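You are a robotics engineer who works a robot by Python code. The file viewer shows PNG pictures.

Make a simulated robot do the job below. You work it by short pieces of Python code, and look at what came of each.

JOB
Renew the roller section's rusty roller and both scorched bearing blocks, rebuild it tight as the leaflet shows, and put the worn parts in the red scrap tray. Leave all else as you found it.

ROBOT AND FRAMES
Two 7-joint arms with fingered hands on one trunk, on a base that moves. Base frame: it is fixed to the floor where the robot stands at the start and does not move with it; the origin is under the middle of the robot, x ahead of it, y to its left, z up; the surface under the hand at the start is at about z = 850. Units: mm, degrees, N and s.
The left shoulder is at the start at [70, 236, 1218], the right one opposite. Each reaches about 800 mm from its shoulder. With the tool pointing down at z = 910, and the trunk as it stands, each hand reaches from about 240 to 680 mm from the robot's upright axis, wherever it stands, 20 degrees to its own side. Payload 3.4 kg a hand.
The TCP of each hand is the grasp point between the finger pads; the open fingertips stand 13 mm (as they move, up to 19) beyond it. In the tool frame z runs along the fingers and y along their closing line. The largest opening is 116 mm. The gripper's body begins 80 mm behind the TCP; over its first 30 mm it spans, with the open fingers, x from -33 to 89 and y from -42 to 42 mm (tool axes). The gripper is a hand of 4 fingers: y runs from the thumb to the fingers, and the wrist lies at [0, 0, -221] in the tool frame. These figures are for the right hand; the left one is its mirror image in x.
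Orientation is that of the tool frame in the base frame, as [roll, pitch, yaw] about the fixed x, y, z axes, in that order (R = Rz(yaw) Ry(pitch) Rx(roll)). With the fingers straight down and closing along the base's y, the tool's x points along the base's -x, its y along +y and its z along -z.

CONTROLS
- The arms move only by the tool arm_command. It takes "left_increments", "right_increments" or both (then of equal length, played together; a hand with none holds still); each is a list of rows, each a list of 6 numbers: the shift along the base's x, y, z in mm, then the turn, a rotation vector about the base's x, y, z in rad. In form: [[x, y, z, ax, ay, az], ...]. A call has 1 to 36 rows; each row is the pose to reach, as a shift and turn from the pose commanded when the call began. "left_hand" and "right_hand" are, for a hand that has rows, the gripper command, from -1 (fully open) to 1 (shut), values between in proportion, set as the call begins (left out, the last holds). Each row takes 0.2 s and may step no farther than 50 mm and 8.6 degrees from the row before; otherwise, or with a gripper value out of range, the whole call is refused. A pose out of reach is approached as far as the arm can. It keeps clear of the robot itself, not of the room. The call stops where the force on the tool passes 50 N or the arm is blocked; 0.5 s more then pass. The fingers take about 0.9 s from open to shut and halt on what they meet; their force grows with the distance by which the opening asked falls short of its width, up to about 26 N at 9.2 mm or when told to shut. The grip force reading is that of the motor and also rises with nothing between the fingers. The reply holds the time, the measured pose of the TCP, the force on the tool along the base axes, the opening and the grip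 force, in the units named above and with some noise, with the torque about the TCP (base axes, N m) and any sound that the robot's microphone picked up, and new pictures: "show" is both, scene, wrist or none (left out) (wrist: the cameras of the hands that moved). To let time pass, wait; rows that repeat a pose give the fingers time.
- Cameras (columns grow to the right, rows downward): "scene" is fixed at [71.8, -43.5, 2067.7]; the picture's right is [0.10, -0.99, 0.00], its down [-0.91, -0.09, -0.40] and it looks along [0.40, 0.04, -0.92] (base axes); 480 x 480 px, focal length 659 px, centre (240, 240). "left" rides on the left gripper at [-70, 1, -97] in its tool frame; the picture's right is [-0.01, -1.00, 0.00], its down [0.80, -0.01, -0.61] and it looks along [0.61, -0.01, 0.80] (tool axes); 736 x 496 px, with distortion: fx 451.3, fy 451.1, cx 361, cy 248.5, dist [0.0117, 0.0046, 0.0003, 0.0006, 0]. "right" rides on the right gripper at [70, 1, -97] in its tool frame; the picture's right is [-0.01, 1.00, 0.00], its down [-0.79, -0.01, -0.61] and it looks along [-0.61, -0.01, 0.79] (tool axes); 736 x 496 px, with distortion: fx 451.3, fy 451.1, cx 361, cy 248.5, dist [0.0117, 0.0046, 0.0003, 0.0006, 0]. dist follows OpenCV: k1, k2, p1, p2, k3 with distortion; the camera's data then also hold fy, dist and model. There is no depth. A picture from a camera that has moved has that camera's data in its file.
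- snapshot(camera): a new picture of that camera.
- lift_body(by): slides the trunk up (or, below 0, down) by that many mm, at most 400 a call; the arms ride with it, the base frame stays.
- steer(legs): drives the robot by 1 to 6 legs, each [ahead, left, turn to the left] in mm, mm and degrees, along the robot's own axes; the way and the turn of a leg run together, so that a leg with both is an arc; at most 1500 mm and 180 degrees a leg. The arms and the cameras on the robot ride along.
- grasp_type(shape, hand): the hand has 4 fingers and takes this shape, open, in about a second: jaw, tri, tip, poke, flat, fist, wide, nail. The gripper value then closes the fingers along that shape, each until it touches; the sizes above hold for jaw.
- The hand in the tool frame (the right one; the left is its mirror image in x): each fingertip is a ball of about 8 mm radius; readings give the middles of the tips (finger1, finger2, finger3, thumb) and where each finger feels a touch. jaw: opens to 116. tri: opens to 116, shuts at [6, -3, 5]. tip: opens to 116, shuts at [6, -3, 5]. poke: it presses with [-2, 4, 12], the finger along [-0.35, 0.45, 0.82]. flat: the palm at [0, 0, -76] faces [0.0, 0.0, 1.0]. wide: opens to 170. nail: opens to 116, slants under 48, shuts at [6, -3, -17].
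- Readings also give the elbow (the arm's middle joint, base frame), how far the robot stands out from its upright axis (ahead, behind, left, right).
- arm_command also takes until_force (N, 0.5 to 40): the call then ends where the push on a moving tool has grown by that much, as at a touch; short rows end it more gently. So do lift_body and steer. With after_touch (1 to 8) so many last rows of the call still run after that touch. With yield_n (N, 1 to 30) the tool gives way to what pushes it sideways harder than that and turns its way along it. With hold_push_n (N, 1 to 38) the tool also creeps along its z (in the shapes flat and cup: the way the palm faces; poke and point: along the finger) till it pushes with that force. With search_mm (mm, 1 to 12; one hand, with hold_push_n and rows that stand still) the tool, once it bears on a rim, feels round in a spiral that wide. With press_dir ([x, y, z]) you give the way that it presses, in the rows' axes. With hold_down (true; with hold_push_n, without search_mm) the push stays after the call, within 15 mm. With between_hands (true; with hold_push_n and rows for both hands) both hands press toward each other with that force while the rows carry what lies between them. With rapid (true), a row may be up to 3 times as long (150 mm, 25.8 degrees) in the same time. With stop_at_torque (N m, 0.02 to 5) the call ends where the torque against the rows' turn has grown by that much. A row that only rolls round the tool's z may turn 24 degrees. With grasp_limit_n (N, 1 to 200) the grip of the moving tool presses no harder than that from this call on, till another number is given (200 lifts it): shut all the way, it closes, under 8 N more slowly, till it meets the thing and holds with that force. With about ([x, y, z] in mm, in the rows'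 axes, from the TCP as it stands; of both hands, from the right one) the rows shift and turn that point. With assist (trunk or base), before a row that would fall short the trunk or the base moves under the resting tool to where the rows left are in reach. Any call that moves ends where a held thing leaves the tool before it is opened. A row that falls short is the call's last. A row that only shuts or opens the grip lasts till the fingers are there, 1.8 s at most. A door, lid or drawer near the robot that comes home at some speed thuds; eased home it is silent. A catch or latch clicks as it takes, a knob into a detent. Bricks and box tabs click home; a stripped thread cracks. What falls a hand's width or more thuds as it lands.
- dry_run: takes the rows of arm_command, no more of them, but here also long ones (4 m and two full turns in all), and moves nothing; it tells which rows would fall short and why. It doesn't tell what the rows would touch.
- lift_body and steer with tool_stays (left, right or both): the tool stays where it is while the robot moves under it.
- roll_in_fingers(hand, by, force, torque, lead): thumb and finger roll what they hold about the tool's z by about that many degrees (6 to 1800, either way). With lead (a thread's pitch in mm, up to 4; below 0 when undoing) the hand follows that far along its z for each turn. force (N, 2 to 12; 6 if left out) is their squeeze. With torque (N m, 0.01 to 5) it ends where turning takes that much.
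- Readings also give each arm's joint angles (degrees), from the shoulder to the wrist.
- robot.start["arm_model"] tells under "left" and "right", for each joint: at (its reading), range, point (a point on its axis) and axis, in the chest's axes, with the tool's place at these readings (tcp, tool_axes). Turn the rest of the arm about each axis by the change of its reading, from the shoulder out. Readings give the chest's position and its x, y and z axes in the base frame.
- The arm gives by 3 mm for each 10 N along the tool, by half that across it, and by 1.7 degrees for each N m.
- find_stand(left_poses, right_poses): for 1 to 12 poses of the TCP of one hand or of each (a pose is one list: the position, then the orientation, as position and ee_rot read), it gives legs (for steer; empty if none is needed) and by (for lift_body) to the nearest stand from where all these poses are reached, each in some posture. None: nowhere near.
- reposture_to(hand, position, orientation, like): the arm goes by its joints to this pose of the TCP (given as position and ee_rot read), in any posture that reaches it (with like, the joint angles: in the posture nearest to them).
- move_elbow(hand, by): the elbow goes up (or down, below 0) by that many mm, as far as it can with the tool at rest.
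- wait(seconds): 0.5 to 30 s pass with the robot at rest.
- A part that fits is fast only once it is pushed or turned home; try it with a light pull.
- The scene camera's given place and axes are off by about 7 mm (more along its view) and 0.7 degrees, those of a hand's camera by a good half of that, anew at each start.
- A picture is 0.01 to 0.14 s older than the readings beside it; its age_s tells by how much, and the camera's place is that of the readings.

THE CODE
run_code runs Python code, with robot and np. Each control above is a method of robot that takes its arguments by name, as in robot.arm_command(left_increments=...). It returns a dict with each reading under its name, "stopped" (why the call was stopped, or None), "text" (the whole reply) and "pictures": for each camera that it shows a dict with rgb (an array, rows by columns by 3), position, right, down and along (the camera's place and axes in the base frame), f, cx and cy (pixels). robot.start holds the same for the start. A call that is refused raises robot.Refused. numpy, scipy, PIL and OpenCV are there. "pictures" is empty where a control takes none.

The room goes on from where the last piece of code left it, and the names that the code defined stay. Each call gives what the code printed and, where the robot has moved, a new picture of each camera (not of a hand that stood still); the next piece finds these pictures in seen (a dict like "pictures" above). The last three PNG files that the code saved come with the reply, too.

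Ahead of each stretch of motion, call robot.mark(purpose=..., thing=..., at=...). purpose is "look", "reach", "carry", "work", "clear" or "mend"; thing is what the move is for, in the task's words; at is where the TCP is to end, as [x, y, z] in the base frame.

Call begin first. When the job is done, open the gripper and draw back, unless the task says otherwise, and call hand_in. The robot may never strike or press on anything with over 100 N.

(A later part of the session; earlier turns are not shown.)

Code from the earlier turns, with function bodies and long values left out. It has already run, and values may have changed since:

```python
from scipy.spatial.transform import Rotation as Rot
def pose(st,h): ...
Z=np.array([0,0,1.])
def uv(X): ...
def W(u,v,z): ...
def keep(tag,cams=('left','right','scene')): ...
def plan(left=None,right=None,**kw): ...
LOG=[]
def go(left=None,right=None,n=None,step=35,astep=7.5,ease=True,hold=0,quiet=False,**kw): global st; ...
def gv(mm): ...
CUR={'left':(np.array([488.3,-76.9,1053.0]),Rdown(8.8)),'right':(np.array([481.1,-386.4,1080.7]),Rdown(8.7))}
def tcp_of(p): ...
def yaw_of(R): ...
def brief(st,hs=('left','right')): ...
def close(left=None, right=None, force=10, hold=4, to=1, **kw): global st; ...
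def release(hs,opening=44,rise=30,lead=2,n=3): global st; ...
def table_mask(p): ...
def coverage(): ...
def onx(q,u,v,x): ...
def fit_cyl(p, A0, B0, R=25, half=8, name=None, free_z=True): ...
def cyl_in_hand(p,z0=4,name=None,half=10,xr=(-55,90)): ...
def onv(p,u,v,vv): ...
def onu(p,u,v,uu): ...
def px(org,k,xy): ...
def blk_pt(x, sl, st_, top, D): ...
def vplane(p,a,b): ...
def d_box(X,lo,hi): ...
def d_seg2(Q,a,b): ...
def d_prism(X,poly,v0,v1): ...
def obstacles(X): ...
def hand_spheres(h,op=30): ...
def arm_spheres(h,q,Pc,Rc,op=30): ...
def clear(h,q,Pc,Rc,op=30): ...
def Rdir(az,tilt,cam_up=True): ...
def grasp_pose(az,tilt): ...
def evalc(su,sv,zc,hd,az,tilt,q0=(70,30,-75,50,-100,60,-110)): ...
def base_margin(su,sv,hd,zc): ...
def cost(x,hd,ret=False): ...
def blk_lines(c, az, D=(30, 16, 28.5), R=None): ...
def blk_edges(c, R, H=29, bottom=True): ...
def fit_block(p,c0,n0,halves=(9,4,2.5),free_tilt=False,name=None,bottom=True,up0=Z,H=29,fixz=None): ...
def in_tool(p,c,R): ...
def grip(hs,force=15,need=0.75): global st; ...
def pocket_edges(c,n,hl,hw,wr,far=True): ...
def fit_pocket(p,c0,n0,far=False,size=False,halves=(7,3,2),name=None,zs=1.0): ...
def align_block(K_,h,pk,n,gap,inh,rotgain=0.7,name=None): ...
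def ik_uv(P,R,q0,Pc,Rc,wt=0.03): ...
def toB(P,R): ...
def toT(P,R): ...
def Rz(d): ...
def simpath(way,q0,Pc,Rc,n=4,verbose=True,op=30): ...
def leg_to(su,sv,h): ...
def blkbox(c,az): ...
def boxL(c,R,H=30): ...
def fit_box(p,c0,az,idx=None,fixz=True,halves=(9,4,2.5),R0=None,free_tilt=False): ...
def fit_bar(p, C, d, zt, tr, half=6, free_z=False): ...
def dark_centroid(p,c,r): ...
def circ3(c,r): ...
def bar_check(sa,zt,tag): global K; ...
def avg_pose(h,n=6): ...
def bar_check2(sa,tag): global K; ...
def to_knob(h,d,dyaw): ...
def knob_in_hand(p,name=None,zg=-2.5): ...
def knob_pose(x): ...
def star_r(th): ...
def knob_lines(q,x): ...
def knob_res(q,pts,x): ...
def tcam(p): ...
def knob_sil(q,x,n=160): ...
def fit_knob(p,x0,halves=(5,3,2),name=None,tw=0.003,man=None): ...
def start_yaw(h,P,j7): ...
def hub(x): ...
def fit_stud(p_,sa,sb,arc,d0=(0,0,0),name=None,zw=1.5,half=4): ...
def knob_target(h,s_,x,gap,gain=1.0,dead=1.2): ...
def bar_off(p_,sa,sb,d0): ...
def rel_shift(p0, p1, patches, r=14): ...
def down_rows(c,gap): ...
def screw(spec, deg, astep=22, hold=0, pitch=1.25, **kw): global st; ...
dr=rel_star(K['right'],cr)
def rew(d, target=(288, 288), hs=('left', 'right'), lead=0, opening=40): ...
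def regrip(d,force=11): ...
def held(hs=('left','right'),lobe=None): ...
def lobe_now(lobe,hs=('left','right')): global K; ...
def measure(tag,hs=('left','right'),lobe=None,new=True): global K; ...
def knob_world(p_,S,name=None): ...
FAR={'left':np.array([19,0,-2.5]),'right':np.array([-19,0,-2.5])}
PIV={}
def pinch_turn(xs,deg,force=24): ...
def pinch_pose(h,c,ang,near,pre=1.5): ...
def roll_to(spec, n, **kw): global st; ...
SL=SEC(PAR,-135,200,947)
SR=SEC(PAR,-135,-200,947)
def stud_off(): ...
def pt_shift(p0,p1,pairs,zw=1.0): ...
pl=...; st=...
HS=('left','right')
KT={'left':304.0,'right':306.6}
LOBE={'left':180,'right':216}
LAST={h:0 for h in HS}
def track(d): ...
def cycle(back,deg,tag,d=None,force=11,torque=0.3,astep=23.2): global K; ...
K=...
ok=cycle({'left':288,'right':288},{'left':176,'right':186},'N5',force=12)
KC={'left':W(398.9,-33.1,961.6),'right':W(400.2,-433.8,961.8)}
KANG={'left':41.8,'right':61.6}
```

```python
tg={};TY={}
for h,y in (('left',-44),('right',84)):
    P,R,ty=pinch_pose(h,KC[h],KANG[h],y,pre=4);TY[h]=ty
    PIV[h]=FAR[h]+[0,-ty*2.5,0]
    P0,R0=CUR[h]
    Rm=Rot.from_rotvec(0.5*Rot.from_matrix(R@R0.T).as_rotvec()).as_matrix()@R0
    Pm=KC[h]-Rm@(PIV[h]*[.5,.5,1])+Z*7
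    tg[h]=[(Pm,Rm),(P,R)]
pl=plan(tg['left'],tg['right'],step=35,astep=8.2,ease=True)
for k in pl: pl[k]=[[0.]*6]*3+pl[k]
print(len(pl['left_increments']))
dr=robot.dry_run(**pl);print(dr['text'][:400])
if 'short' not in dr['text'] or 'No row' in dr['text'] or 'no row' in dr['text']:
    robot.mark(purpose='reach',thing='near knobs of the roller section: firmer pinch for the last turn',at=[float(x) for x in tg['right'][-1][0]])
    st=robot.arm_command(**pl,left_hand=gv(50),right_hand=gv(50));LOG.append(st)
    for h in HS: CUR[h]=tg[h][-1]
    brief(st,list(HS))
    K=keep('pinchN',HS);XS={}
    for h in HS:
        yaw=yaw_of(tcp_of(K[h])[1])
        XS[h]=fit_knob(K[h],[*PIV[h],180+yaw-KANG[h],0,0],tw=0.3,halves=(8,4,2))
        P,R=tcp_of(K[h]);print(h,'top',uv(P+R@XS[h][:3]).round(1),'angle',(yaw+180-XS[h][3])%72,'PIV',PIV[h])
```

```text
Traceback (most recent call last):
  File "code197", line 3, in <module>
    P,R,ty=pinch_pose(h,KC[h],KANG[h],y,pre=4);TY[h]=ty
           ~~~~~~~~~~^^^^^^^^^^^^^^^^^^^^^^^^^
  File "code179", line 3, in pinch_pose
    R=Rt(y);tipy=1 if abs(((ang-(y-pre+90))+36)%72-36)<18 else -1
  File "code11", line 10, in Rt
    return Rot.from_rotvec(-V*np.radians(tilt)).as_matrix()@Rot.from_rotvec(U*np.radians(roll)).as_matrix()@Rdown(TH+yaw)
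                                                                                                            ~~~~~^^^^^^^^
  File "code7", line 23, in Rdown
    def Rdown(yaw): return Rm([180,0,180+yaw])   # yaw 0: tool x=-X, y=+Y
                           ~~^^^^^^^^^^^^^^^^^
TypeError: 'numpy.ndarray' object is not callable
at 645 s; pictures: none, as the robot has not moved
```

```python
def Rm(e): return Rot.from_euler('xyz',e,degrees=True).as_matrix()
for h in HS: print(np.abs(Rm(st[h+'_ee_rot'])-CUR[h][1]).max(), np.abs(pose(st,h)[1]-CUR[h][1]).max())
tg={};TY={}
for h,y in (('left',-44),('right',84)):
    P,R,ty=pinch_pose(h,KC[h],KANG[h],y,pre=4);TY[h]=ty
    PIV[h]=FAR[h]+[0,-ty*2.5,0]
    P0,R0=CUR[h]
    R_mid=Rot.from_rotvec(0.5*Rot.from_matrix(R@R0.T).as_rotvec()).as_matrix()@R0
    P_mid=KC[h]-R_mid@(PIV[h]*[.5,.5,1])+Z*7
    tg[h]=[(P_mid,R_mid),(P,R)]
    print(h,uv(P0).round(1),uv(P_mid).round(1),uv(P).round(1),yaw_of(R0),yaw_of(R_mid),yaw_of(R))
pl=plan(tg['left'],tg['right'],step=35,astep=8.2,ease=True)
for k in pl: pl[k]=[[0.]*6]*3+pl[k]
print(len(pl['left_increments']))
dr=robot.dry_run(**pl);print(dr['text'][:400])
```

```text
0.012620192400082941 0.012620192400082941
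0.006816100814975083 0.006816100814975083
left [399.7 -31.4 960. ] [401.7 -42.3 966.1] [414.3 -44.6 959.1] -116.35766121231305 -80.27883060615649 -44.199999999999996
right [ 401.7 -434.2  959.3] [ 394.8 -441.7  966.3] [ 400.6 -453.   959.3] 13.40327738464555 48.50163869232277 83.60000000000002
13
every row is in reach
left fingertips at the last pose, as now bent (base frame): [[438.0, 14.0, 954.0], [407.0, 37.0, 956.0], [392.0, 15.0, 955.0], [426.0, -2.0, 956.0]]
right fingertips at the last pose, as now bent (base frame): [[453.0, -408.0, 955.0], [456.0, -369.0, 958.0], [472.0, -369.0, 955.0], [474.0, -407.0, 955.0]]
at 645 s; pictures: scene
```

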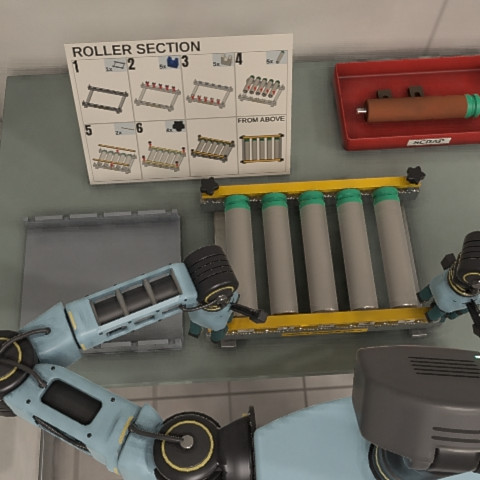

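```python
CUR['left']=(W(400.0,-33.0,958.2),CUR['left'][1]);CUR['right']=(W(400.5,-433.8,957.9),CUR['right'][1])
pl=plan(tg['left'],tg['right'],step=35,astep=8.2,ease=True)
for k in pl: pl[k]=[[0.]*6]*3+pl[k]
robot.mark(purpose='reach',thing='near knobs of the roller section: firmer pinch for the last turn',at=[float(x) for x in tg['right'][-1][0]])
st=robot.arm_command(**pl,left_hand=gv(50),right_hand=gv(50));LOG.append(st)
for h in HS: CUR[h]=tg[h][-1]
brief(st,list(HS))
K=keep('pinchN',HS);XS={}
for h in HS:
    yaw=yaw_of(tcp_of(K[h])[1])
    XS[h]=fit_knob(K[h],[*PIV[h],180+yaw-KANG[h],0,0],tw=0.3,halves=(8,4,2),name='pn_'+h+'.png')
    P,R=tcp_of(K[h]);print(h,'top',uv(P+R@XS[h][:3]).round(1),'angle',(yaw+180-XS[h][3])%72,'PIV',PIV[h])
```

```text
Traceback (most recent call last):
  File "code199", line 5, in <module>
    st=robot.arm_command(**pl,left_hand=gv(50),right_hand=gv(50));LOG.append(st)
Refused: row 8 steps farther than a row can; nothing moved
at 645 s; pictures: scene
```

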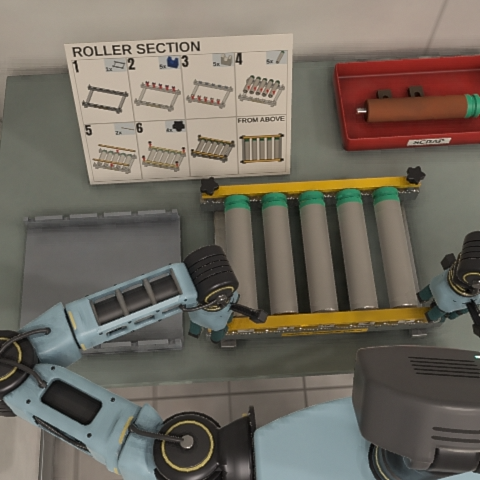

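```python
pl=plan(tg['left'],tg['right'],step=35,astep=7.2,ease=True)
for k in pl: pl[k]=[[0.]*6]*3+pl[k]
for k in pl:
    a=np.array(pl[k]);print(k,np.degrees(np.abs(np.diff(a[:,5]))).max().round(2),len(a))
robot.mark(purpose='reach',thing='near knobs of the roller section: firmer pinch for the last turn',at=[float(x) for x in tg['right'][-1][0]])
st=robot.arm_command(**pl,left_hand=gv(50),right_hand=gv(50));LOG.append(st)
for h in HS: CUR[h]=tg[h][-1]
brief(st,list(HS))
K=keep('pinchN',HS);XS={}
for h in HS:
    yaw=yaw_of(tcp_of(K[h])[1])
    XS[h]=fit_knob(K[h],[*PIV[h],180+yaw-KANG[h],0,0],tw=0.3,halves=(8,4,2))
    P,R=tcp_of(K[h]);print(h,'top',uv(P+R@XS[h][:3]).round(1),'angle',(yaw+180-XS[h][3])%72,'PIV',PIV[h])
```

```text
left_increments 7.45 15
right_increments 7.25 15
left: uvz [413.2 -45.1 960. ] yaw -43.9 zax [0.0, -0.005, -1.0] F [-0.1 -0.1 -1. ] meanF None T [ 0.04 -0.02 -0.04] open 50.4 g 0.0 q [76, 63, -86, 134, -100, 88, -64]
    tips [[-19.0, 33.7, 5.6], [18.7, 33.1, 4.7], [18.7, -33.4, 5.5], [-18.8, -33.3, 4.9]] touch None
right: uvz [ 399.8 -452.6  959.6] yaw 83.5 zax [0.005, 0.001, -1.0] F [-0.4 -0.2 -0.3] meanF None T [ 0.03 -0.06  0.01] open 50.5 g 0.0 q [50, 69, -60, 138, -105, 95, 71]
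    tips [[19.0, 33.2, 5.0], [-18.9, 34.6, 4.7], [-19.4, -33.4, 3.9], [19.1, -33.3, 5.0]] touch None
pics {'left': 310, 'right': 311}
left knob top [17.93 -1.69 -2.06] lobe 94.0 tilt -0.1 -0.0 hub end [17.91 -1.65 22.94] res 0.12 157
left top [398.4 -33.2 961.5] angle 42.047079624980384 PIV [19.  -2.5 -2.5]
right knob top [-20.18   3.59  -1.07] lobe 200.8 tilt -0.1 0.1 hub end [-20.15   3.62  23.93] res 0.12 148
right top [ 399.6 -433.3  961.3] angle 62.85728681356733 PIV [-19.    2.5  -2.5]
at 649 s; pictures: scene, right, left
```

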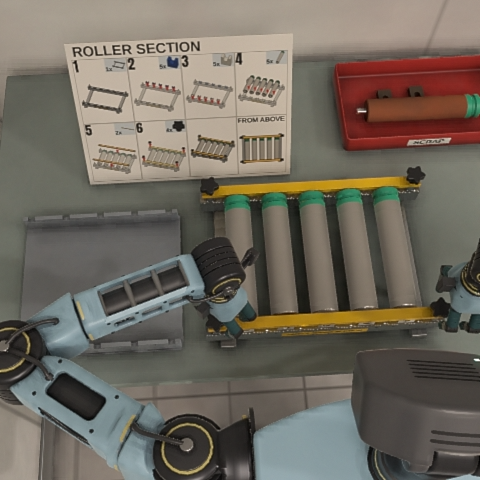

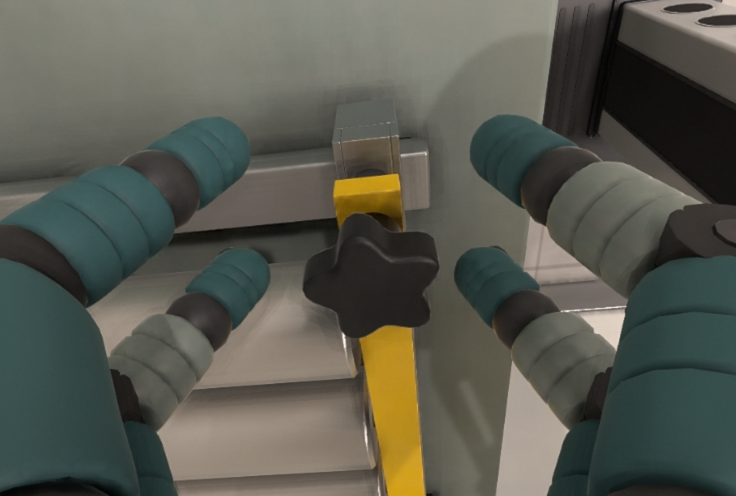

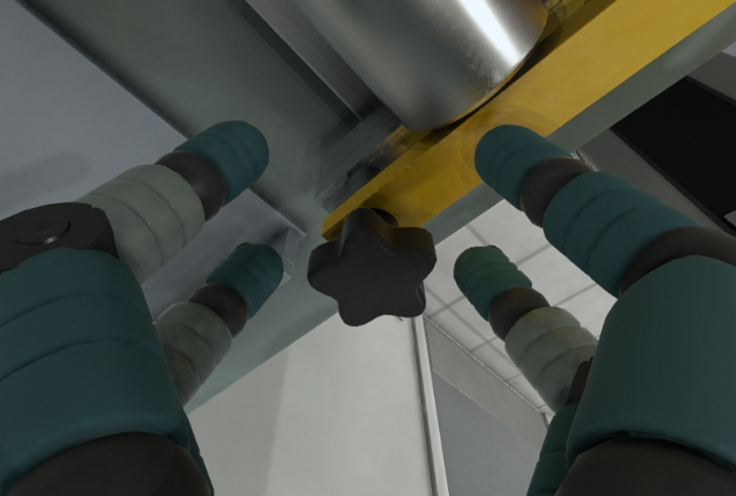

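```python
robot.mark(purpose='work',thing='near knobs of the roller section: tighten hand-tight',at=[float(x) for x in CUR['right'][0]])
cor={}
for h,x in XS.items():
    e=x[:3]-PIV[h];w=uv(CUR[h][1]@e);cor[h]=(w[0],w[1],w[2],0)
print(cor)
close(**cor,force=24,hold=4)
if grip(list(XS),force=24,need=0.7):
    screw({h:(PIV[h],(0,0,0)) for h in XS},{'left':44,'right':45},astep=5.6,stop_at_torque=0.55)
    for h in XS:
        P,R=pose(st,h);o=R@PIV[h];print('>>',h,'torque about the knob %.2f'%(st[h+'_torque'][2]-np.cross(o/1000,st[h+'_wrist_force'])[2]))
    print(st.get('stopped'),[l for l in st['text'].split('\n') if 'sound' in l or 'heard' in l])
    K=keep('pinchedN',HS)
else: print('GRIP?')
```

```text
{'left': (np.float64(1.3347033415352711), np.float64(-0.16288291944648012), np.float64(-0.44181430782293674), 0), 'right': (np.float64(-0.9555064805051914), np.float64(1.2941796664733107), np.float64(-1.4286611617936438), 0)}
left: uvz [415.4 -45.3 959. ] yaw -44.0 zax [0.0, -0.007, -1.0] F [ 0.5  0.1 -0.7] meanF [ 0.1 -0.2  0. ] T [-0.01  0.02 -0.03] open 15.0 g 0.0 q [76, 63, -86, 133, -100, 88, -64]
    tips [[-19.1, 11.1, 4.4], [19.1, 23.9, 4.9], [18.6, -24.7, 4.8], [-19.2, -11.6, 5.0]] touch [None, [18.0, 17.4, 4.4], [13.8, -19.2, 4.7], None]
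right: uvz [ 397.7 -451.7  958.2] yaw 83.4 zax [0.005, 0.001, -1.0] F [-0.2  0.2  0. ] meanF [-0.2  0.1  0.1] T [ 0.03 -0.02  0.01] open 16.3 g 0.0 q [50, 68, -60, 138, -105, 95, 72]
    tips [[18.9, 13.8, 4.7], [-18.8, 24.0, 5.2], [-19.2, -24.8, 5.3], [19.1, -11.8, 5.4]] touch None
left: uvz [414.6 -44.2 959.2] yaw -44.3 zax [-0.001, -0.006, -1.0] F [-0.   1.7 -1.6] meanF [-0.2  1.1 -1.2] T [-0.02 -0.05 -0.08] open 10.0 g 23.3 q [76, 63, -86, 133, -100, 88, -64]
    tips [[-18.7, 4.9, 3.4], [18.8, 21.0, 3.6], [19.2, -21.8, 4.5], [-19.5, -5.0, 3.7]] touch [None, [17.6, 16.4, 4.2], [16.5, -18.7, 4.6], None]
right: uvz [ 399.5 -450.9  956.4] yaw 83.4 zax [0.005, -0.001, -1.0] F [-0.1  1.1 -1.5] meanF [-0.2  0.3 -0.4] T [0.   0.02 0.06] open 7.0 g 24.0 q [50, 68, -60, 138, -106, 95, 72]
    tips [[18.8, 5.9, 3.7], [-18.9, 20.8, 3.4], [-18.9, -22.1, 3.8], [18.9, -3.1, 4.2]] touch [None, [-17.9, 16.3, 4.2], [-17.7, -17.1, 4.4], None]
left: uvz [402.7 -52.4 960. ] yaw -87.3 zax [-0.002, -0.004, -1.0] F [ 4.6  4.7 -1.8] meanF None T [ 0.01 -0.05  0.34] open 9.5 g 24.0 q [76, 62, -86, 135, -101, 88, -105]
    tips [[-18.7, 4.9, 3.4], [18.8, 21.0, 3.6], [18.8, -21.0, 3.4], [-19.5, -5.0, 3.7]] touch [None, [18.1, 17.9, 3.9], [19.1, -16.5, 3.5], None]
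right: uvz [ 381.6 -448.   957.1] yaw 39.0 zax [-0.001, -0.01, -1.0] F [-11.9  -7.2  -0.5] meanF None T [-0.03  0.11  0.3 ] open 5.7 g 23.6 q [46, 68, -58, 141, -107, 96, 118]
    tips [[18.8, 5.9, 3.7], [-19.3, 19.3, 4.0], [-18.8, -16.8, 3.0], [18.9, -3.1, 4.2]] touch [None, [-20.8, 15.9, 4.8], [-18.4, -12.4, 2.7], None]
>> left torque about the knob 0.44
>> right torque about the knob 0.23
None []
pics {'left': 312, 'right': 313}
at 656 s; pictures: scene, right, left
```

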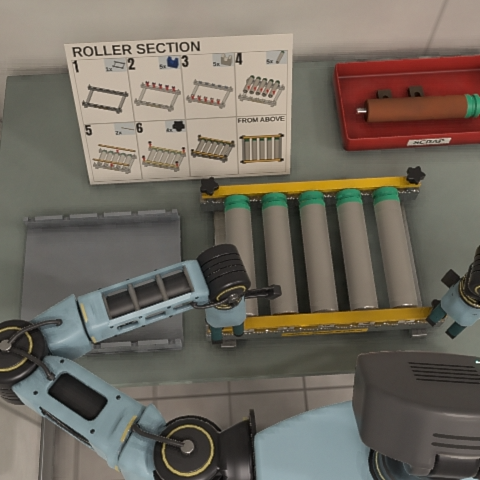

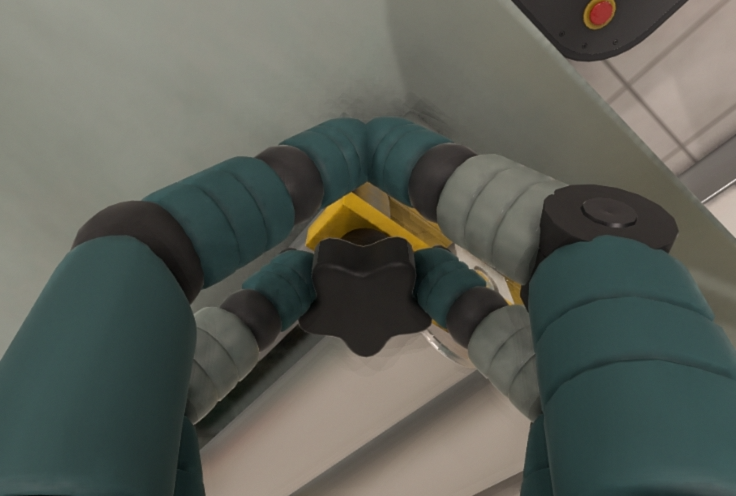

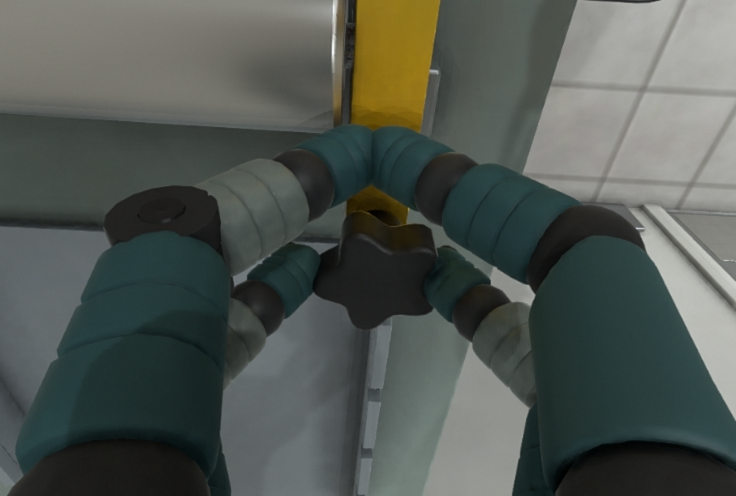

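```python
for h,t,l in (('left',[19,-2.5,-2.5],88),('right',[-25,1,-5],180)):
    x=fit_knob(K[h],[*t,l,0,0],tw=0.3,halves=(10,6,3,2),name='pd_'+h+'.png');P,R=tcp_of(K[h])
    print(h,'top',uv(P+R@x[:3]).round(1),'angle %.1f'%((yaw_of(R)+180-x[3])%72))
```

```text
left knob top [18.11 -2.82 -2.69] lobe 85.1 tilt 0.1 -0.3 hub end [17.99 -2.88 22.31] res 0.10 130
left top [399.  -33.  960.9] angle 7.4
right knob top [-23.95   1.26  -3.62] lobe 180.4 tilt 0.6 -1.5 hub end [-24.59   0.98  21.37] res 0.09 120
right top [ 400.5 -432.5  961.6] angle 38.8
at 656 s; pictures: pd_left.png, pd_right.png
```

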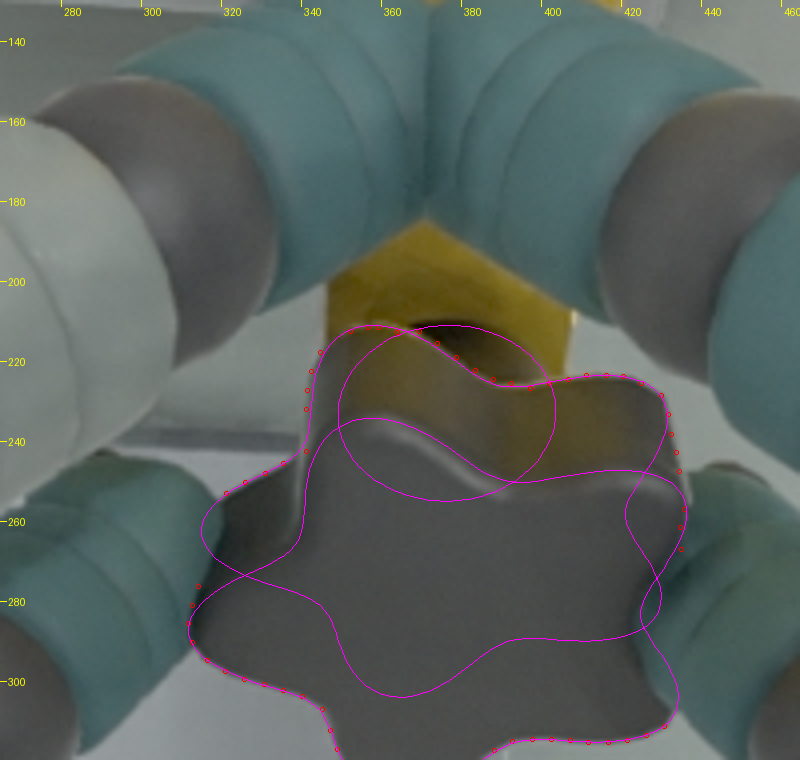

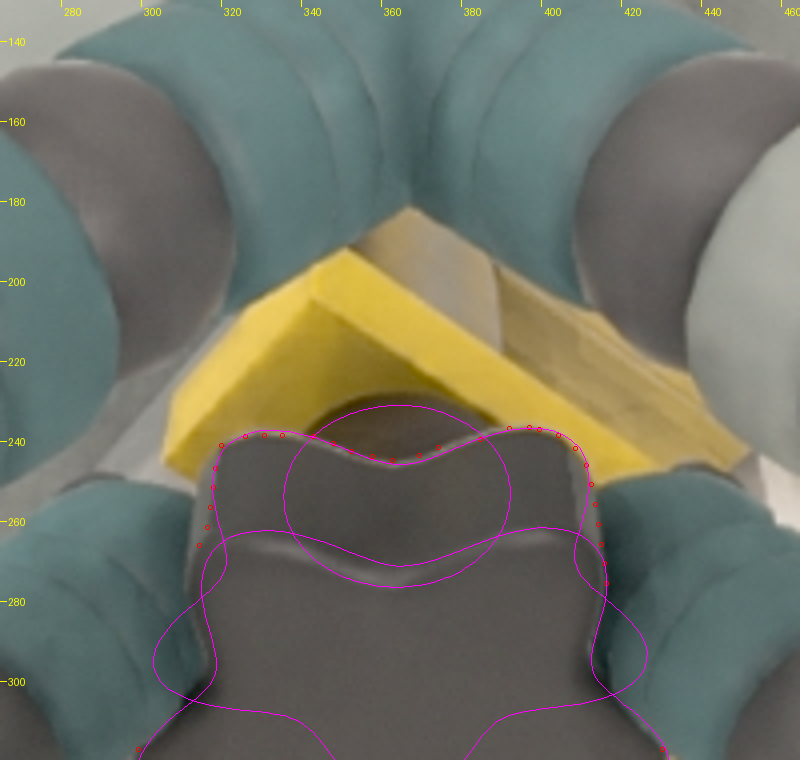

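```python
for j in robot.start['arm_model']['right']['joints'] if 'joints' in robot.start['arm_model']['right'] else []: print(j['range'])
print(st['right_joint angles'],uv(CUR['right'][0]).round(1),uv(pose(st,'right')[0]).round(1))
P,R=pose(st,'right');o=R@np.array([-24.5,1.2,0]);rows=[]
for i in range(1,6):
    a=25*i/5;rv=-Z*np.radians(a);Q=Rot.from_rotvec(rv).as_matrix()
    rows.append([float(x) for x in np.r_[o-Q@o+W(-2,-1.2,0)*min(1,i/2),rv]])
print(robot.dry_run(right_increments=rows)['text'][:600])
s=robot.snapshot(camera='right');print(s.get('right_wrist_force'),s.get('right_torque'))
```

```text
[46.4, 68.1, -57.6, 140.7, -106.6, 96.4, 118.3] [ 386.  -446.3  957.7] [ 381.6 -448.   957.1]
every row is in reach
right fingertips at the last pose, as now bent (base frame): [[419.0, -379.0, 953.0], [449.0, -352.0, 953.0], [463.0, -386.0, 955.0], [422.0, -387.0, 954.0]]
None None
at 659 s; pictures: scene
```

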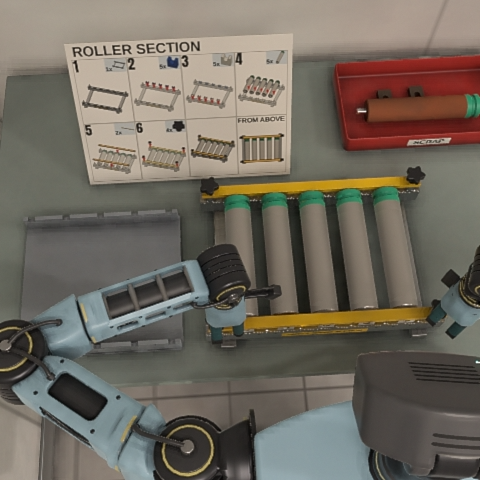

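```python
robot.mark(purpose='work',thing='near right knob: tighten hand-tight',at=[float(x) for x in CUR['right'][0]])
c=CUR['right'][1].T@(W(400.0,-433.2,958)-CUR['right'][0]);c[2]=0;print(c)
screw({'right':(c,(-2.2,-1.0,0))},22,astep=4.5,stop_at_torque=0.32,hold=2)
h='right';P,R=pose(st,h);o=W(400.0,-433.2,P[2])-P
print('torque about the knob %.2f'%(st[h+'_torque'][2]-np.cross(o/1000,st[h+'_wrist_force'])[2]),st.get('stopped'),[l for l in st['text'].split('\n') if 'sound' in l or 'heard' in l])
K.update(keep('pinchedN2',('right',)))
P,R=tcp_of(K[h]);t=R.T@(W(400,-433.2,961.4)-P)
x=fit_knob(K[h],[*t,176,0,0],tw=0.3,halves=(10,6,3,2))
print(h,'top',uv(P+R@x[:3]).round(1),'angle %.1f'%((yaw_of(R)+180-x[3])%72))
```

```text
[-19.16   1.49   0.  ]
right: uvz [ 376.2 -440.1  957.8] yaw 17.2 zax [-0.0, -0.011, -1.0] F [-7.9 -2.2 -0.9] meanF [-8.1 -1.7 -1.7] T [0.03 0.12 0.5 ] open 5.7 g 23.7 q [45, 67, -57, 142, -107, 98, 142]
    tips [[18.8, 5.9, 3.7], [-19.3, 19.3, 4.0], [-18.8, -16.8, 3.0], [18.9, -3.1, 4.2]] touch [None, [-22.0, 15.7, 4.5], [-18.4, -13.0, 3.3], None]
   time_s : 661.2
   left_position : [406.2, 7.9, 959.9]
   left_ee_rot : [-179.8, 0.3, 101.2]
   left_wrist_force : [3.0, 2.9, -0.4]
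   left_torque : [0.01, -0.04, 0.37]
   left_opening : 9.5
   left_grasp_force : 23.6
   left_shape : tip
   left_fingertips : [[-18.7, 4.9, 3.4], [18.8, 21.0, 3.6], [18.8, -21.0, 3.4], [-19.5, -5.0, 3.7]]
   left_joint angles : [75.9, 62.3, -86.5, 135.3, -100.8, 88.1, -104.5]
   left_elbow : [251.2, 270.6, 1195.9]
   right_position : [437.1, -379.7, 957.8]
   right_ee_rot : [-179.4, -0.2, -154.3]
   right_wrist_force : [-7.5, -3.3, -0.9]
   right_torque : [0.01, 0.12, 0.5]
   right_opening : 5.7
   right_grasp_force : 23.7
   right_shape : tip
   right_fingertips : [[18.8, 5.9, 3.7], [-19.3, 19.3, 4.0], [-18.8, -16.8, 3.0], [18.9, -3.1, 4.2]]
   right_joint angles : [44.9, 66.7, -56.6, 141.8, -107.4, 97.6, 141.8]
   right_elbow : [343.0, -669.0, 1149.2]
   trunk travel left (down, up) : [-737.0, 203.0]
   robot x, y, heading : [100.0, -222.1, 8.6]
   stands out : [393.0, 263.0, 526.0, 544.0]
   chest position : [102.8, -220.8, 1230.1]
   chest axes : [[0.9888, 0.1494, -0.0011], [-0.1494, 0.9888, -0.0001], [0.0011, 0.0002, 1.0]]
torque about the knob 0.50 None []
pics {'right': 314}
right knob top [-24.52   0.61  -4.1 ] lobe 175.6 tilt -1.1 0.0 hub end [-24.5    1.08  20.9 ] res 0.11 120
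right top [ 400.1 -433.9  962.3] angle 21.6
at 662 s; pictures: scene, right
```

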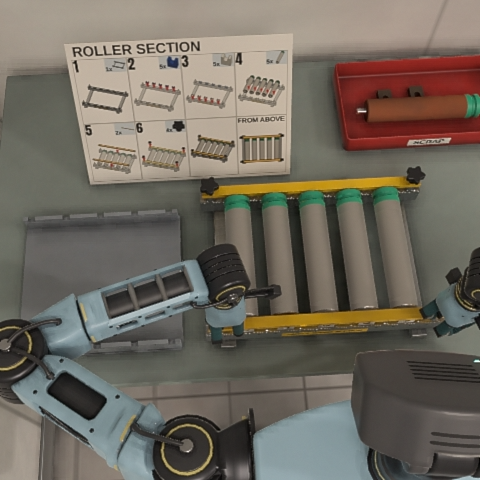

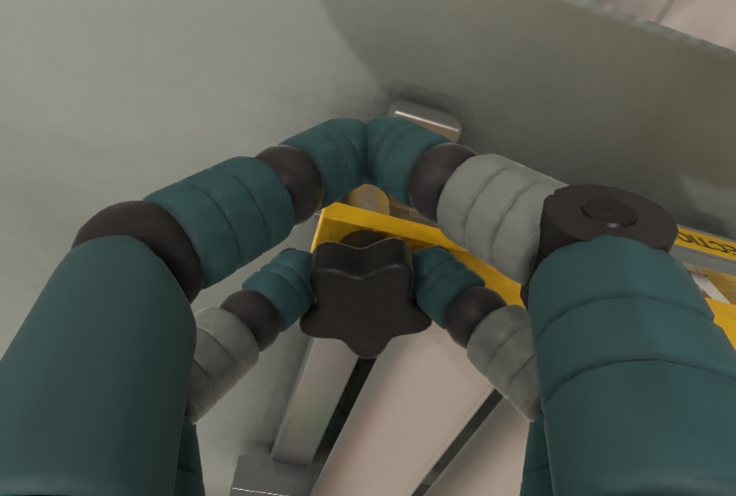

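```python
for s in LOG:
    if 'time_s' not in s: continue
    for h in HS:
        T=s.get(h+'_torque')
        if T is not None and abs(T[2])>0.13:
            print(round(s['time_s'],1),h,uv(np.array(s[h+'_position'])).round(0),T,s.get(h+'_grasp_force'),s.get('stopped'))
for s in LOG:
    t=s.get('text','')
    for l in t.split('\n'):
        if any(w in l.lower() for w in ('sound','heard','crack','thud','click','rolled')): print(s.get('time_s'),l[:200])
```

```text
524.0 left [670. -33. 957.] [-0.01, -0.03, 0.18] 11.7 None
524.0 right [ 669. -434.  958.] [-0.05, 0.06, 0.14] 12.2 None
525.4 left [670. -33. 958.] [0.02, -0.01, 0.21] 12.1 None
525.4 right [ 669. -434.  958.] [-0.03, 0.08, 0.25] 12.0 None
534.5 left [671. -32. 958.] [0.1, 0.1, 0.29] 17.1 None
534.5 right [ 669. -437.  958.] [0.04, -0.07, 0.28] 17.1 None
542.0 left [689. -40. 960.] [0.02, -0.01, -0.18] 23.8 None
546.4 left [681. -53. 958.] [-0.07, -0.09, 0.4] 23.7 None
546.4 right [ 651. -431.  958.] [-0.03, 0.1, 0.51] 23.6 None
548.8 left [681. -53. 958.] [-0.05, -0.05, 0.29] 4.8 None
548.8 right [ 651. -431.  958.] [0.01, 0.06, 0.3] 4.6 None
642.7 right [ 400. -431.  958.] [0.04, 0.03, 0.15] 11.9 None
644.5 left [402. -33. 958.] [-0.02, -0.04, 0.28] 11.9 None
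644.5 right [ 401. -434.  958.] [-0.07, 0.07, 0.25] 12.4 None
655.4 left [403. -52. 960.] [0.02, -0.05, 0.34] 24.0 None
655.4 right [ 382. -448.  957.] [-0.05, 0.1, 0.3] 23.6 None
661.2 left [403. -52. 960.] [0.01, -0.04, 0.37] 23.6 None
661.2 right [ 376. -440.  958.] [0.01, 0.12, 0.5] 23.7 None
at 662 s; pictures: none, as the robot has not moved
```

```python
for h in HS: CUR[h]=(pose(st,h)[0]*0.5+CUR[h][0]*0.5,CUR[h][1])
END={'left':W(405,85,1085),'right':W(400,-560,1085)}
pre={h:CUR[h] for h in HS}
for h in HS: CUR[h]=(CUR[h][0]+Z*40,CUR[h][1])
tgt={h:[(CUR[h][0]+Z*45+(END[h]-CUR[h][0])*[.25,.25,0],CUR[h][1]),(END[h],CUR[h][1])] for h in HS}
pl=plan(tgt['left'],tgt['right'],step=35,astep=7,ease=True)
for h in HS: CUR[h]=pre[h]
chk={k:[[0,0,20,0,0,0],[0,0,40,0,0,0]]+[[r[0],r[1],r[2]+40,*r[3:]] for r in v] for k,v in pl.items()}
t=robot.dry_run(**chk)['text'];print(t[:300])
if t.startswith('every row is in reach'):
    robot.mark(purpose='clear',thing='near knobs: let go and draw the hands back',at=[float(x) for x in END['right']])
    release(list(HS),opening=50,rise=40,lead=3,n=3)
    K=keep('relN',HS)
    go(tgt['left'],tgt['right'],step=35,left_hand=-1,right_hand=-1)
    KF=keep('final')
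    for h,S in (('left',SL),('right',SR)): knob_world(K[h],S+Z*14.5)
```

```text
every row is in reach
left fingertips at the last pose, as now bent (base frame): [[395.0, 126.0, 1082.0], [404.0, 166.0, 1082.0], [363.0, 159.0, 1082.0], [385.0, 124.0, 1083.0]]
right fingertips at the last pose, as now bent (base frame): [[460.0, -497.0, 1081.0], [489.0, -469.0, 1081.0], [504.0, -
left: uvz [400.5 -51.9 999.3] yaw -87.8 zax [-0.002, -0.004, -1.0] F [ 0.2 -0.   0.3] meanF None T [ 0.02  0.04 -0.04] open 49.9 g 0.2 q [80, 63, -82, 137, -94, 93, -104]
    tips [[-19.2, 33.0, 5.5], [19.0, 32.3, 5.1], [18.8, -34.0, 5.6], [-19.4, -33.2, 4.3]] touch None
right: uvz [ 379.7 -440.7  996.2] yaw 16.9 zax [0.003, -0.008, -1.0] F [-0.9 -0.7 -0.3] meanF None T [ 0.01 -0.    0.  ] open 49.6 g 0.0 q [50, 66, -52, 143, -100, 103, 144]
    tips [[19.1, 31.7, 3.6], [-18.7, 34.4, 4.8], [-19.2, -32.8, 4.6], [19.6, -33.4, 4.8]] touch None
pics {'left': 315, 'right': 316}
left: uvz [ 403.8   85.9 1086.1] yaw -87.7 zax [-0.003, -0.005, -1.0] F [-0.  -0.1  0. ] meanF None T [-0.01  0.03 -0.03] open 115.4 g 0.0 q [86, 88, -70, 132, -78, 102, -133]
    tips [[-19.4, 66.1, 5.0], [18.7, 65.9, 5.1], [19.4, -66.2, 5.1], [-19.3, -65.7, 4.1]] touch None
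right: uvz [ 401.4 -560.9 1086.2] yaw 16.3 zax [0.001, -0.003, -1.0] F [ 0.7  0.8 -0.4] meanF None T [0.   0.02 0.  ] open 115.5 g 0.1 q [54, 90, -38, 132, -79, 102, 117]
    tips [[19.2, 65.1, 4.2], [-18.8, 65.3, 4.2], [-18.8, -66.4, 4.1], [19.2, -66.5, 5.2]] touch None
pics {'left': 317, 'right': 318, 'scene': 319}
left knob top [18.59 -1.17 37.75] lobe 11.8 tilt 0.4 -0.7 hub end [18.3  -1.35 62.75] res 0.09 157
    top [398.2 -33.7 962.1] angle 8.4
right knob top [-20.89   1.73  35.78] lobe 31.3 tilt -0.3 0.8 hub end [-20.55   1.87  60.77] res 0.11 156
    top [ 400.2 -434.   962.8] angle 21.5
at 669 s; pictures: scene, right, left
```

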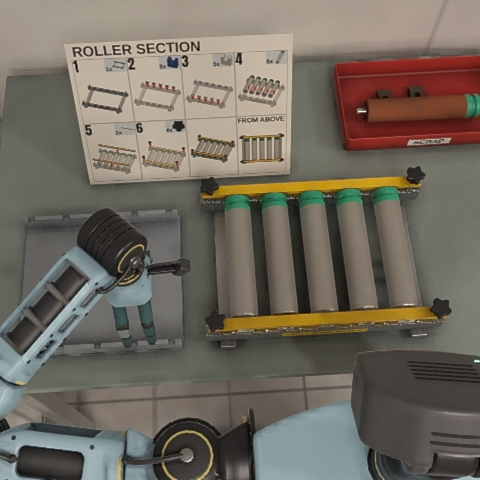

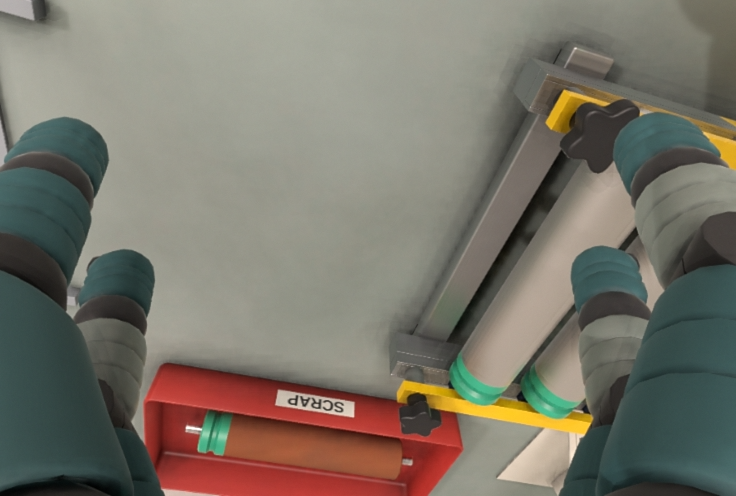

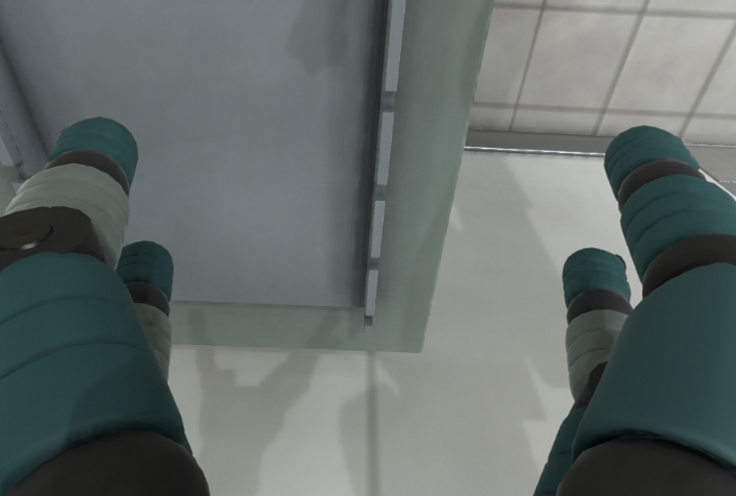

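```python
from PIL import Image
a=robot.start['pictures']['scene']['rgb'];b=KF['scene']['rgb']
im=Image.new('RGB',(1920,960))
im.paste(Image.fromarray(a).resize((960,960),Image.LANCZOS),(0,0));im.paste(Image.fromarray(b).resize((960,960),Image.LANCZOS),(960,0));im.save('cmp.png')
Image.fromarray(b).crop((180,40,480,370)).resize((1200,1320),Image.LANCZOS).save('fin.png')
```

```text
at 669 s; pictures: cmp.png, fin.png
```

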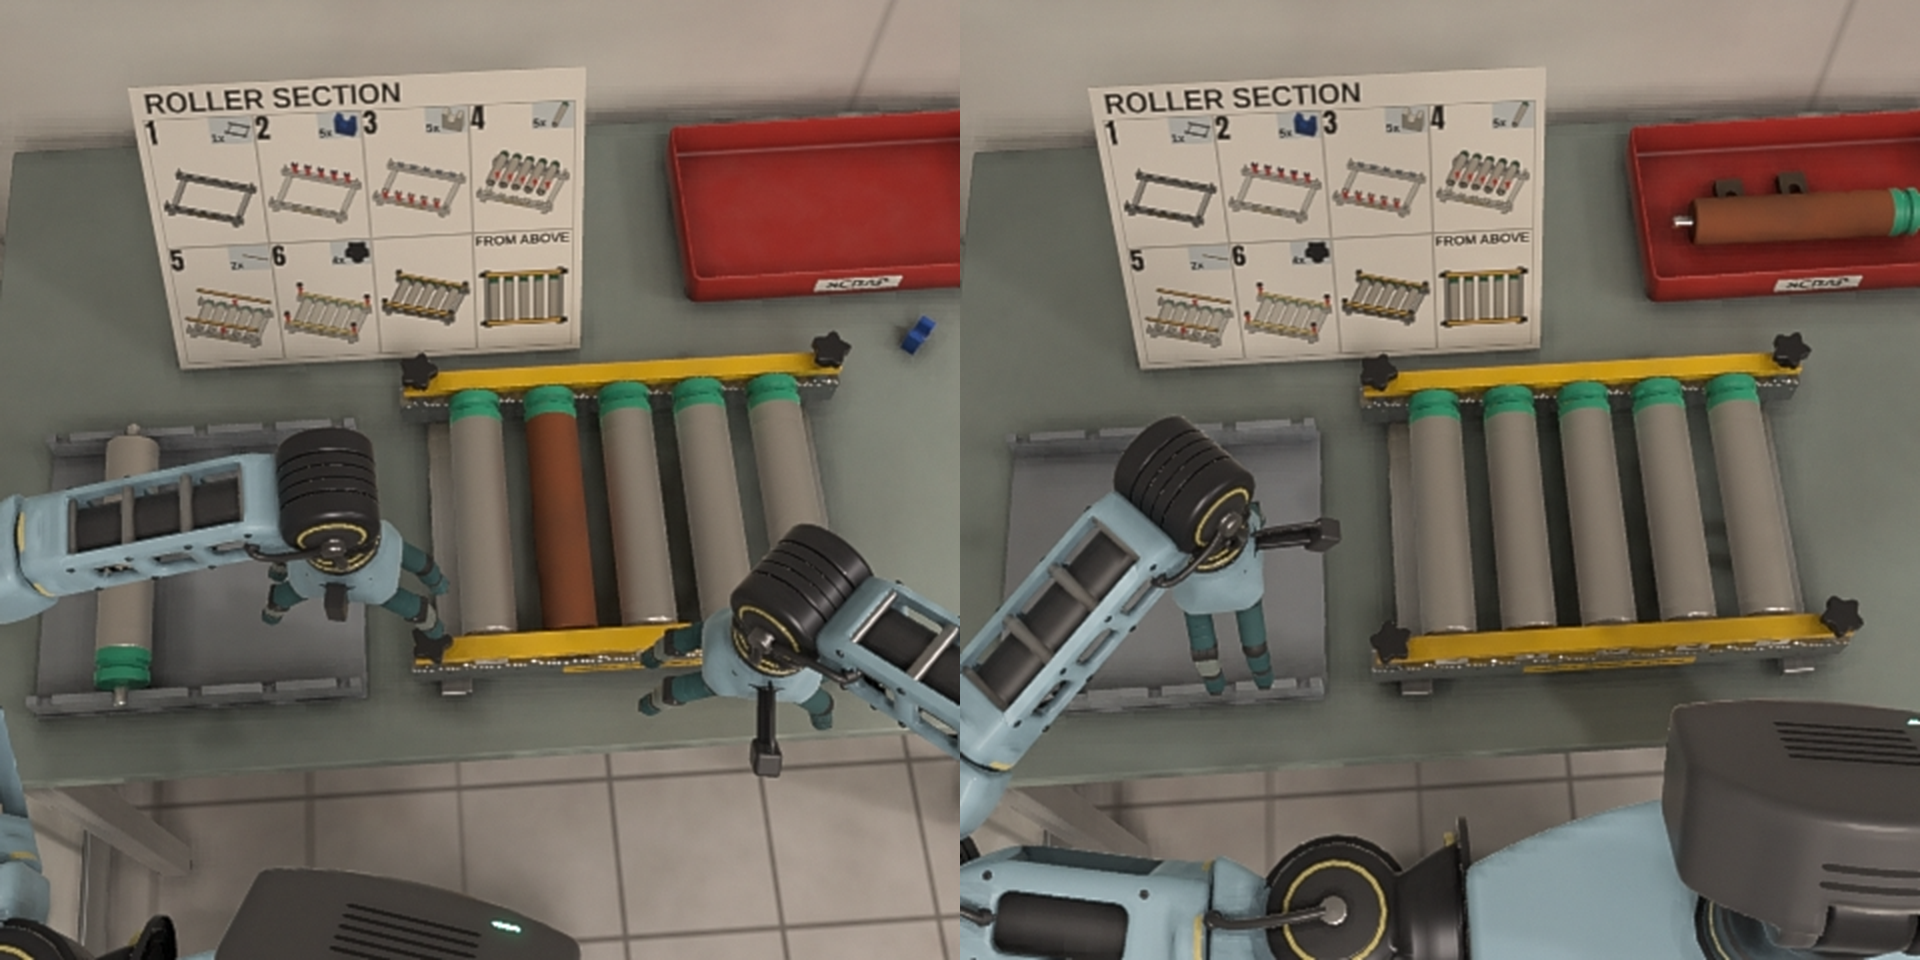

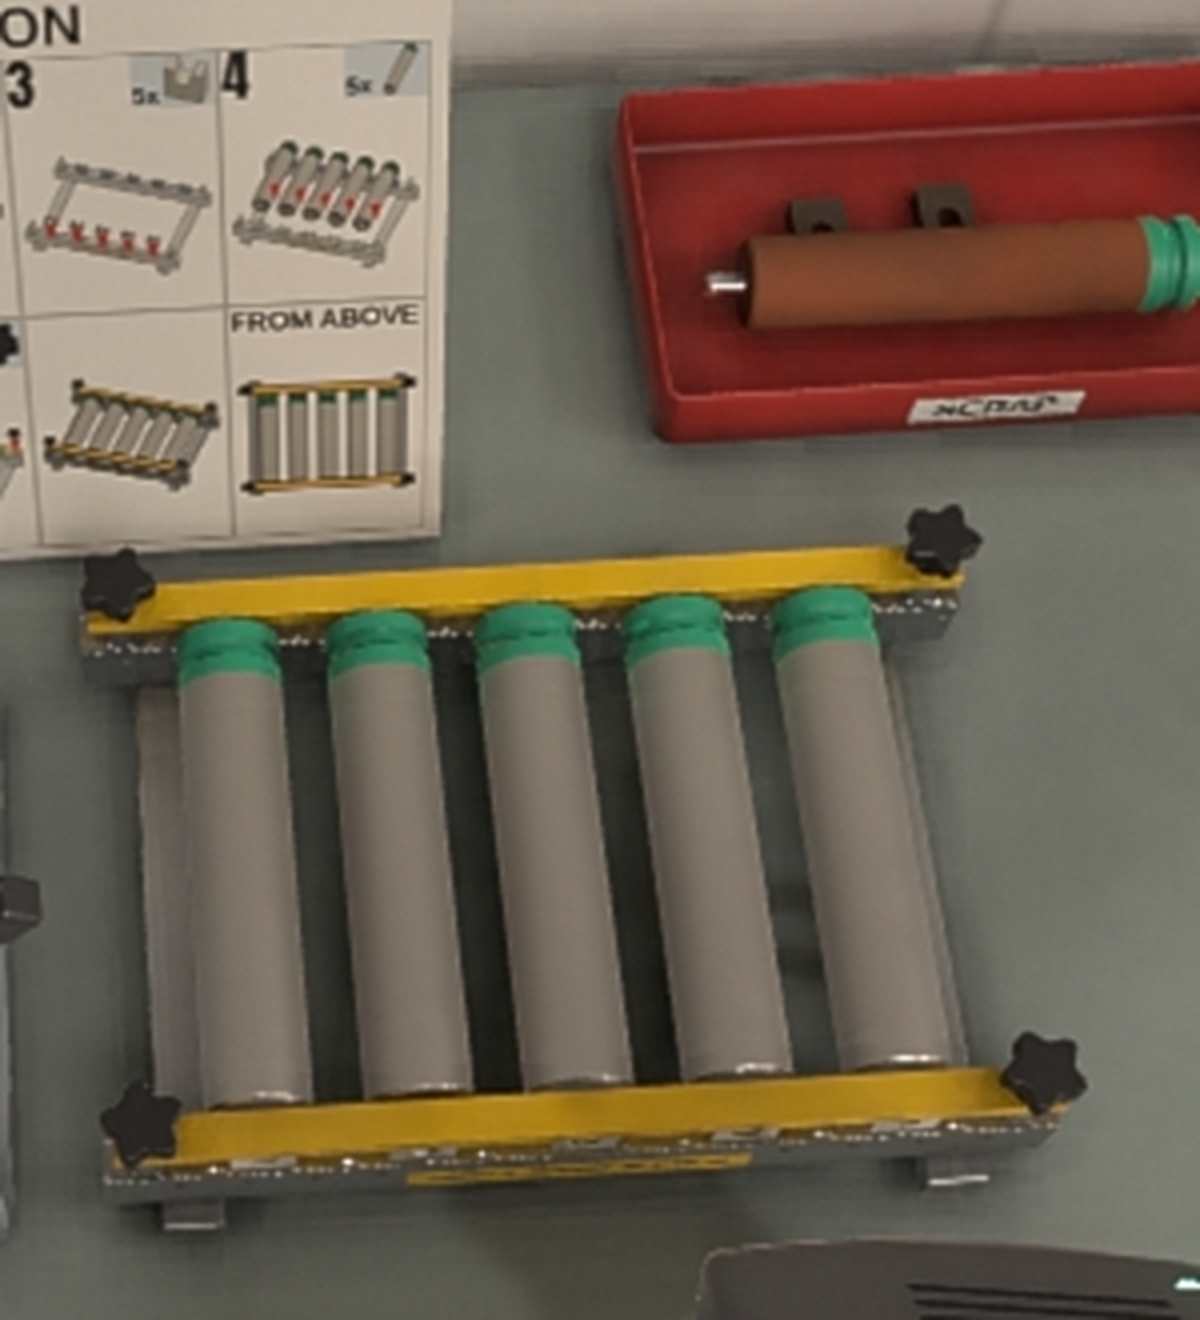

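Request:
hand_in()

```text
Handed in.
```

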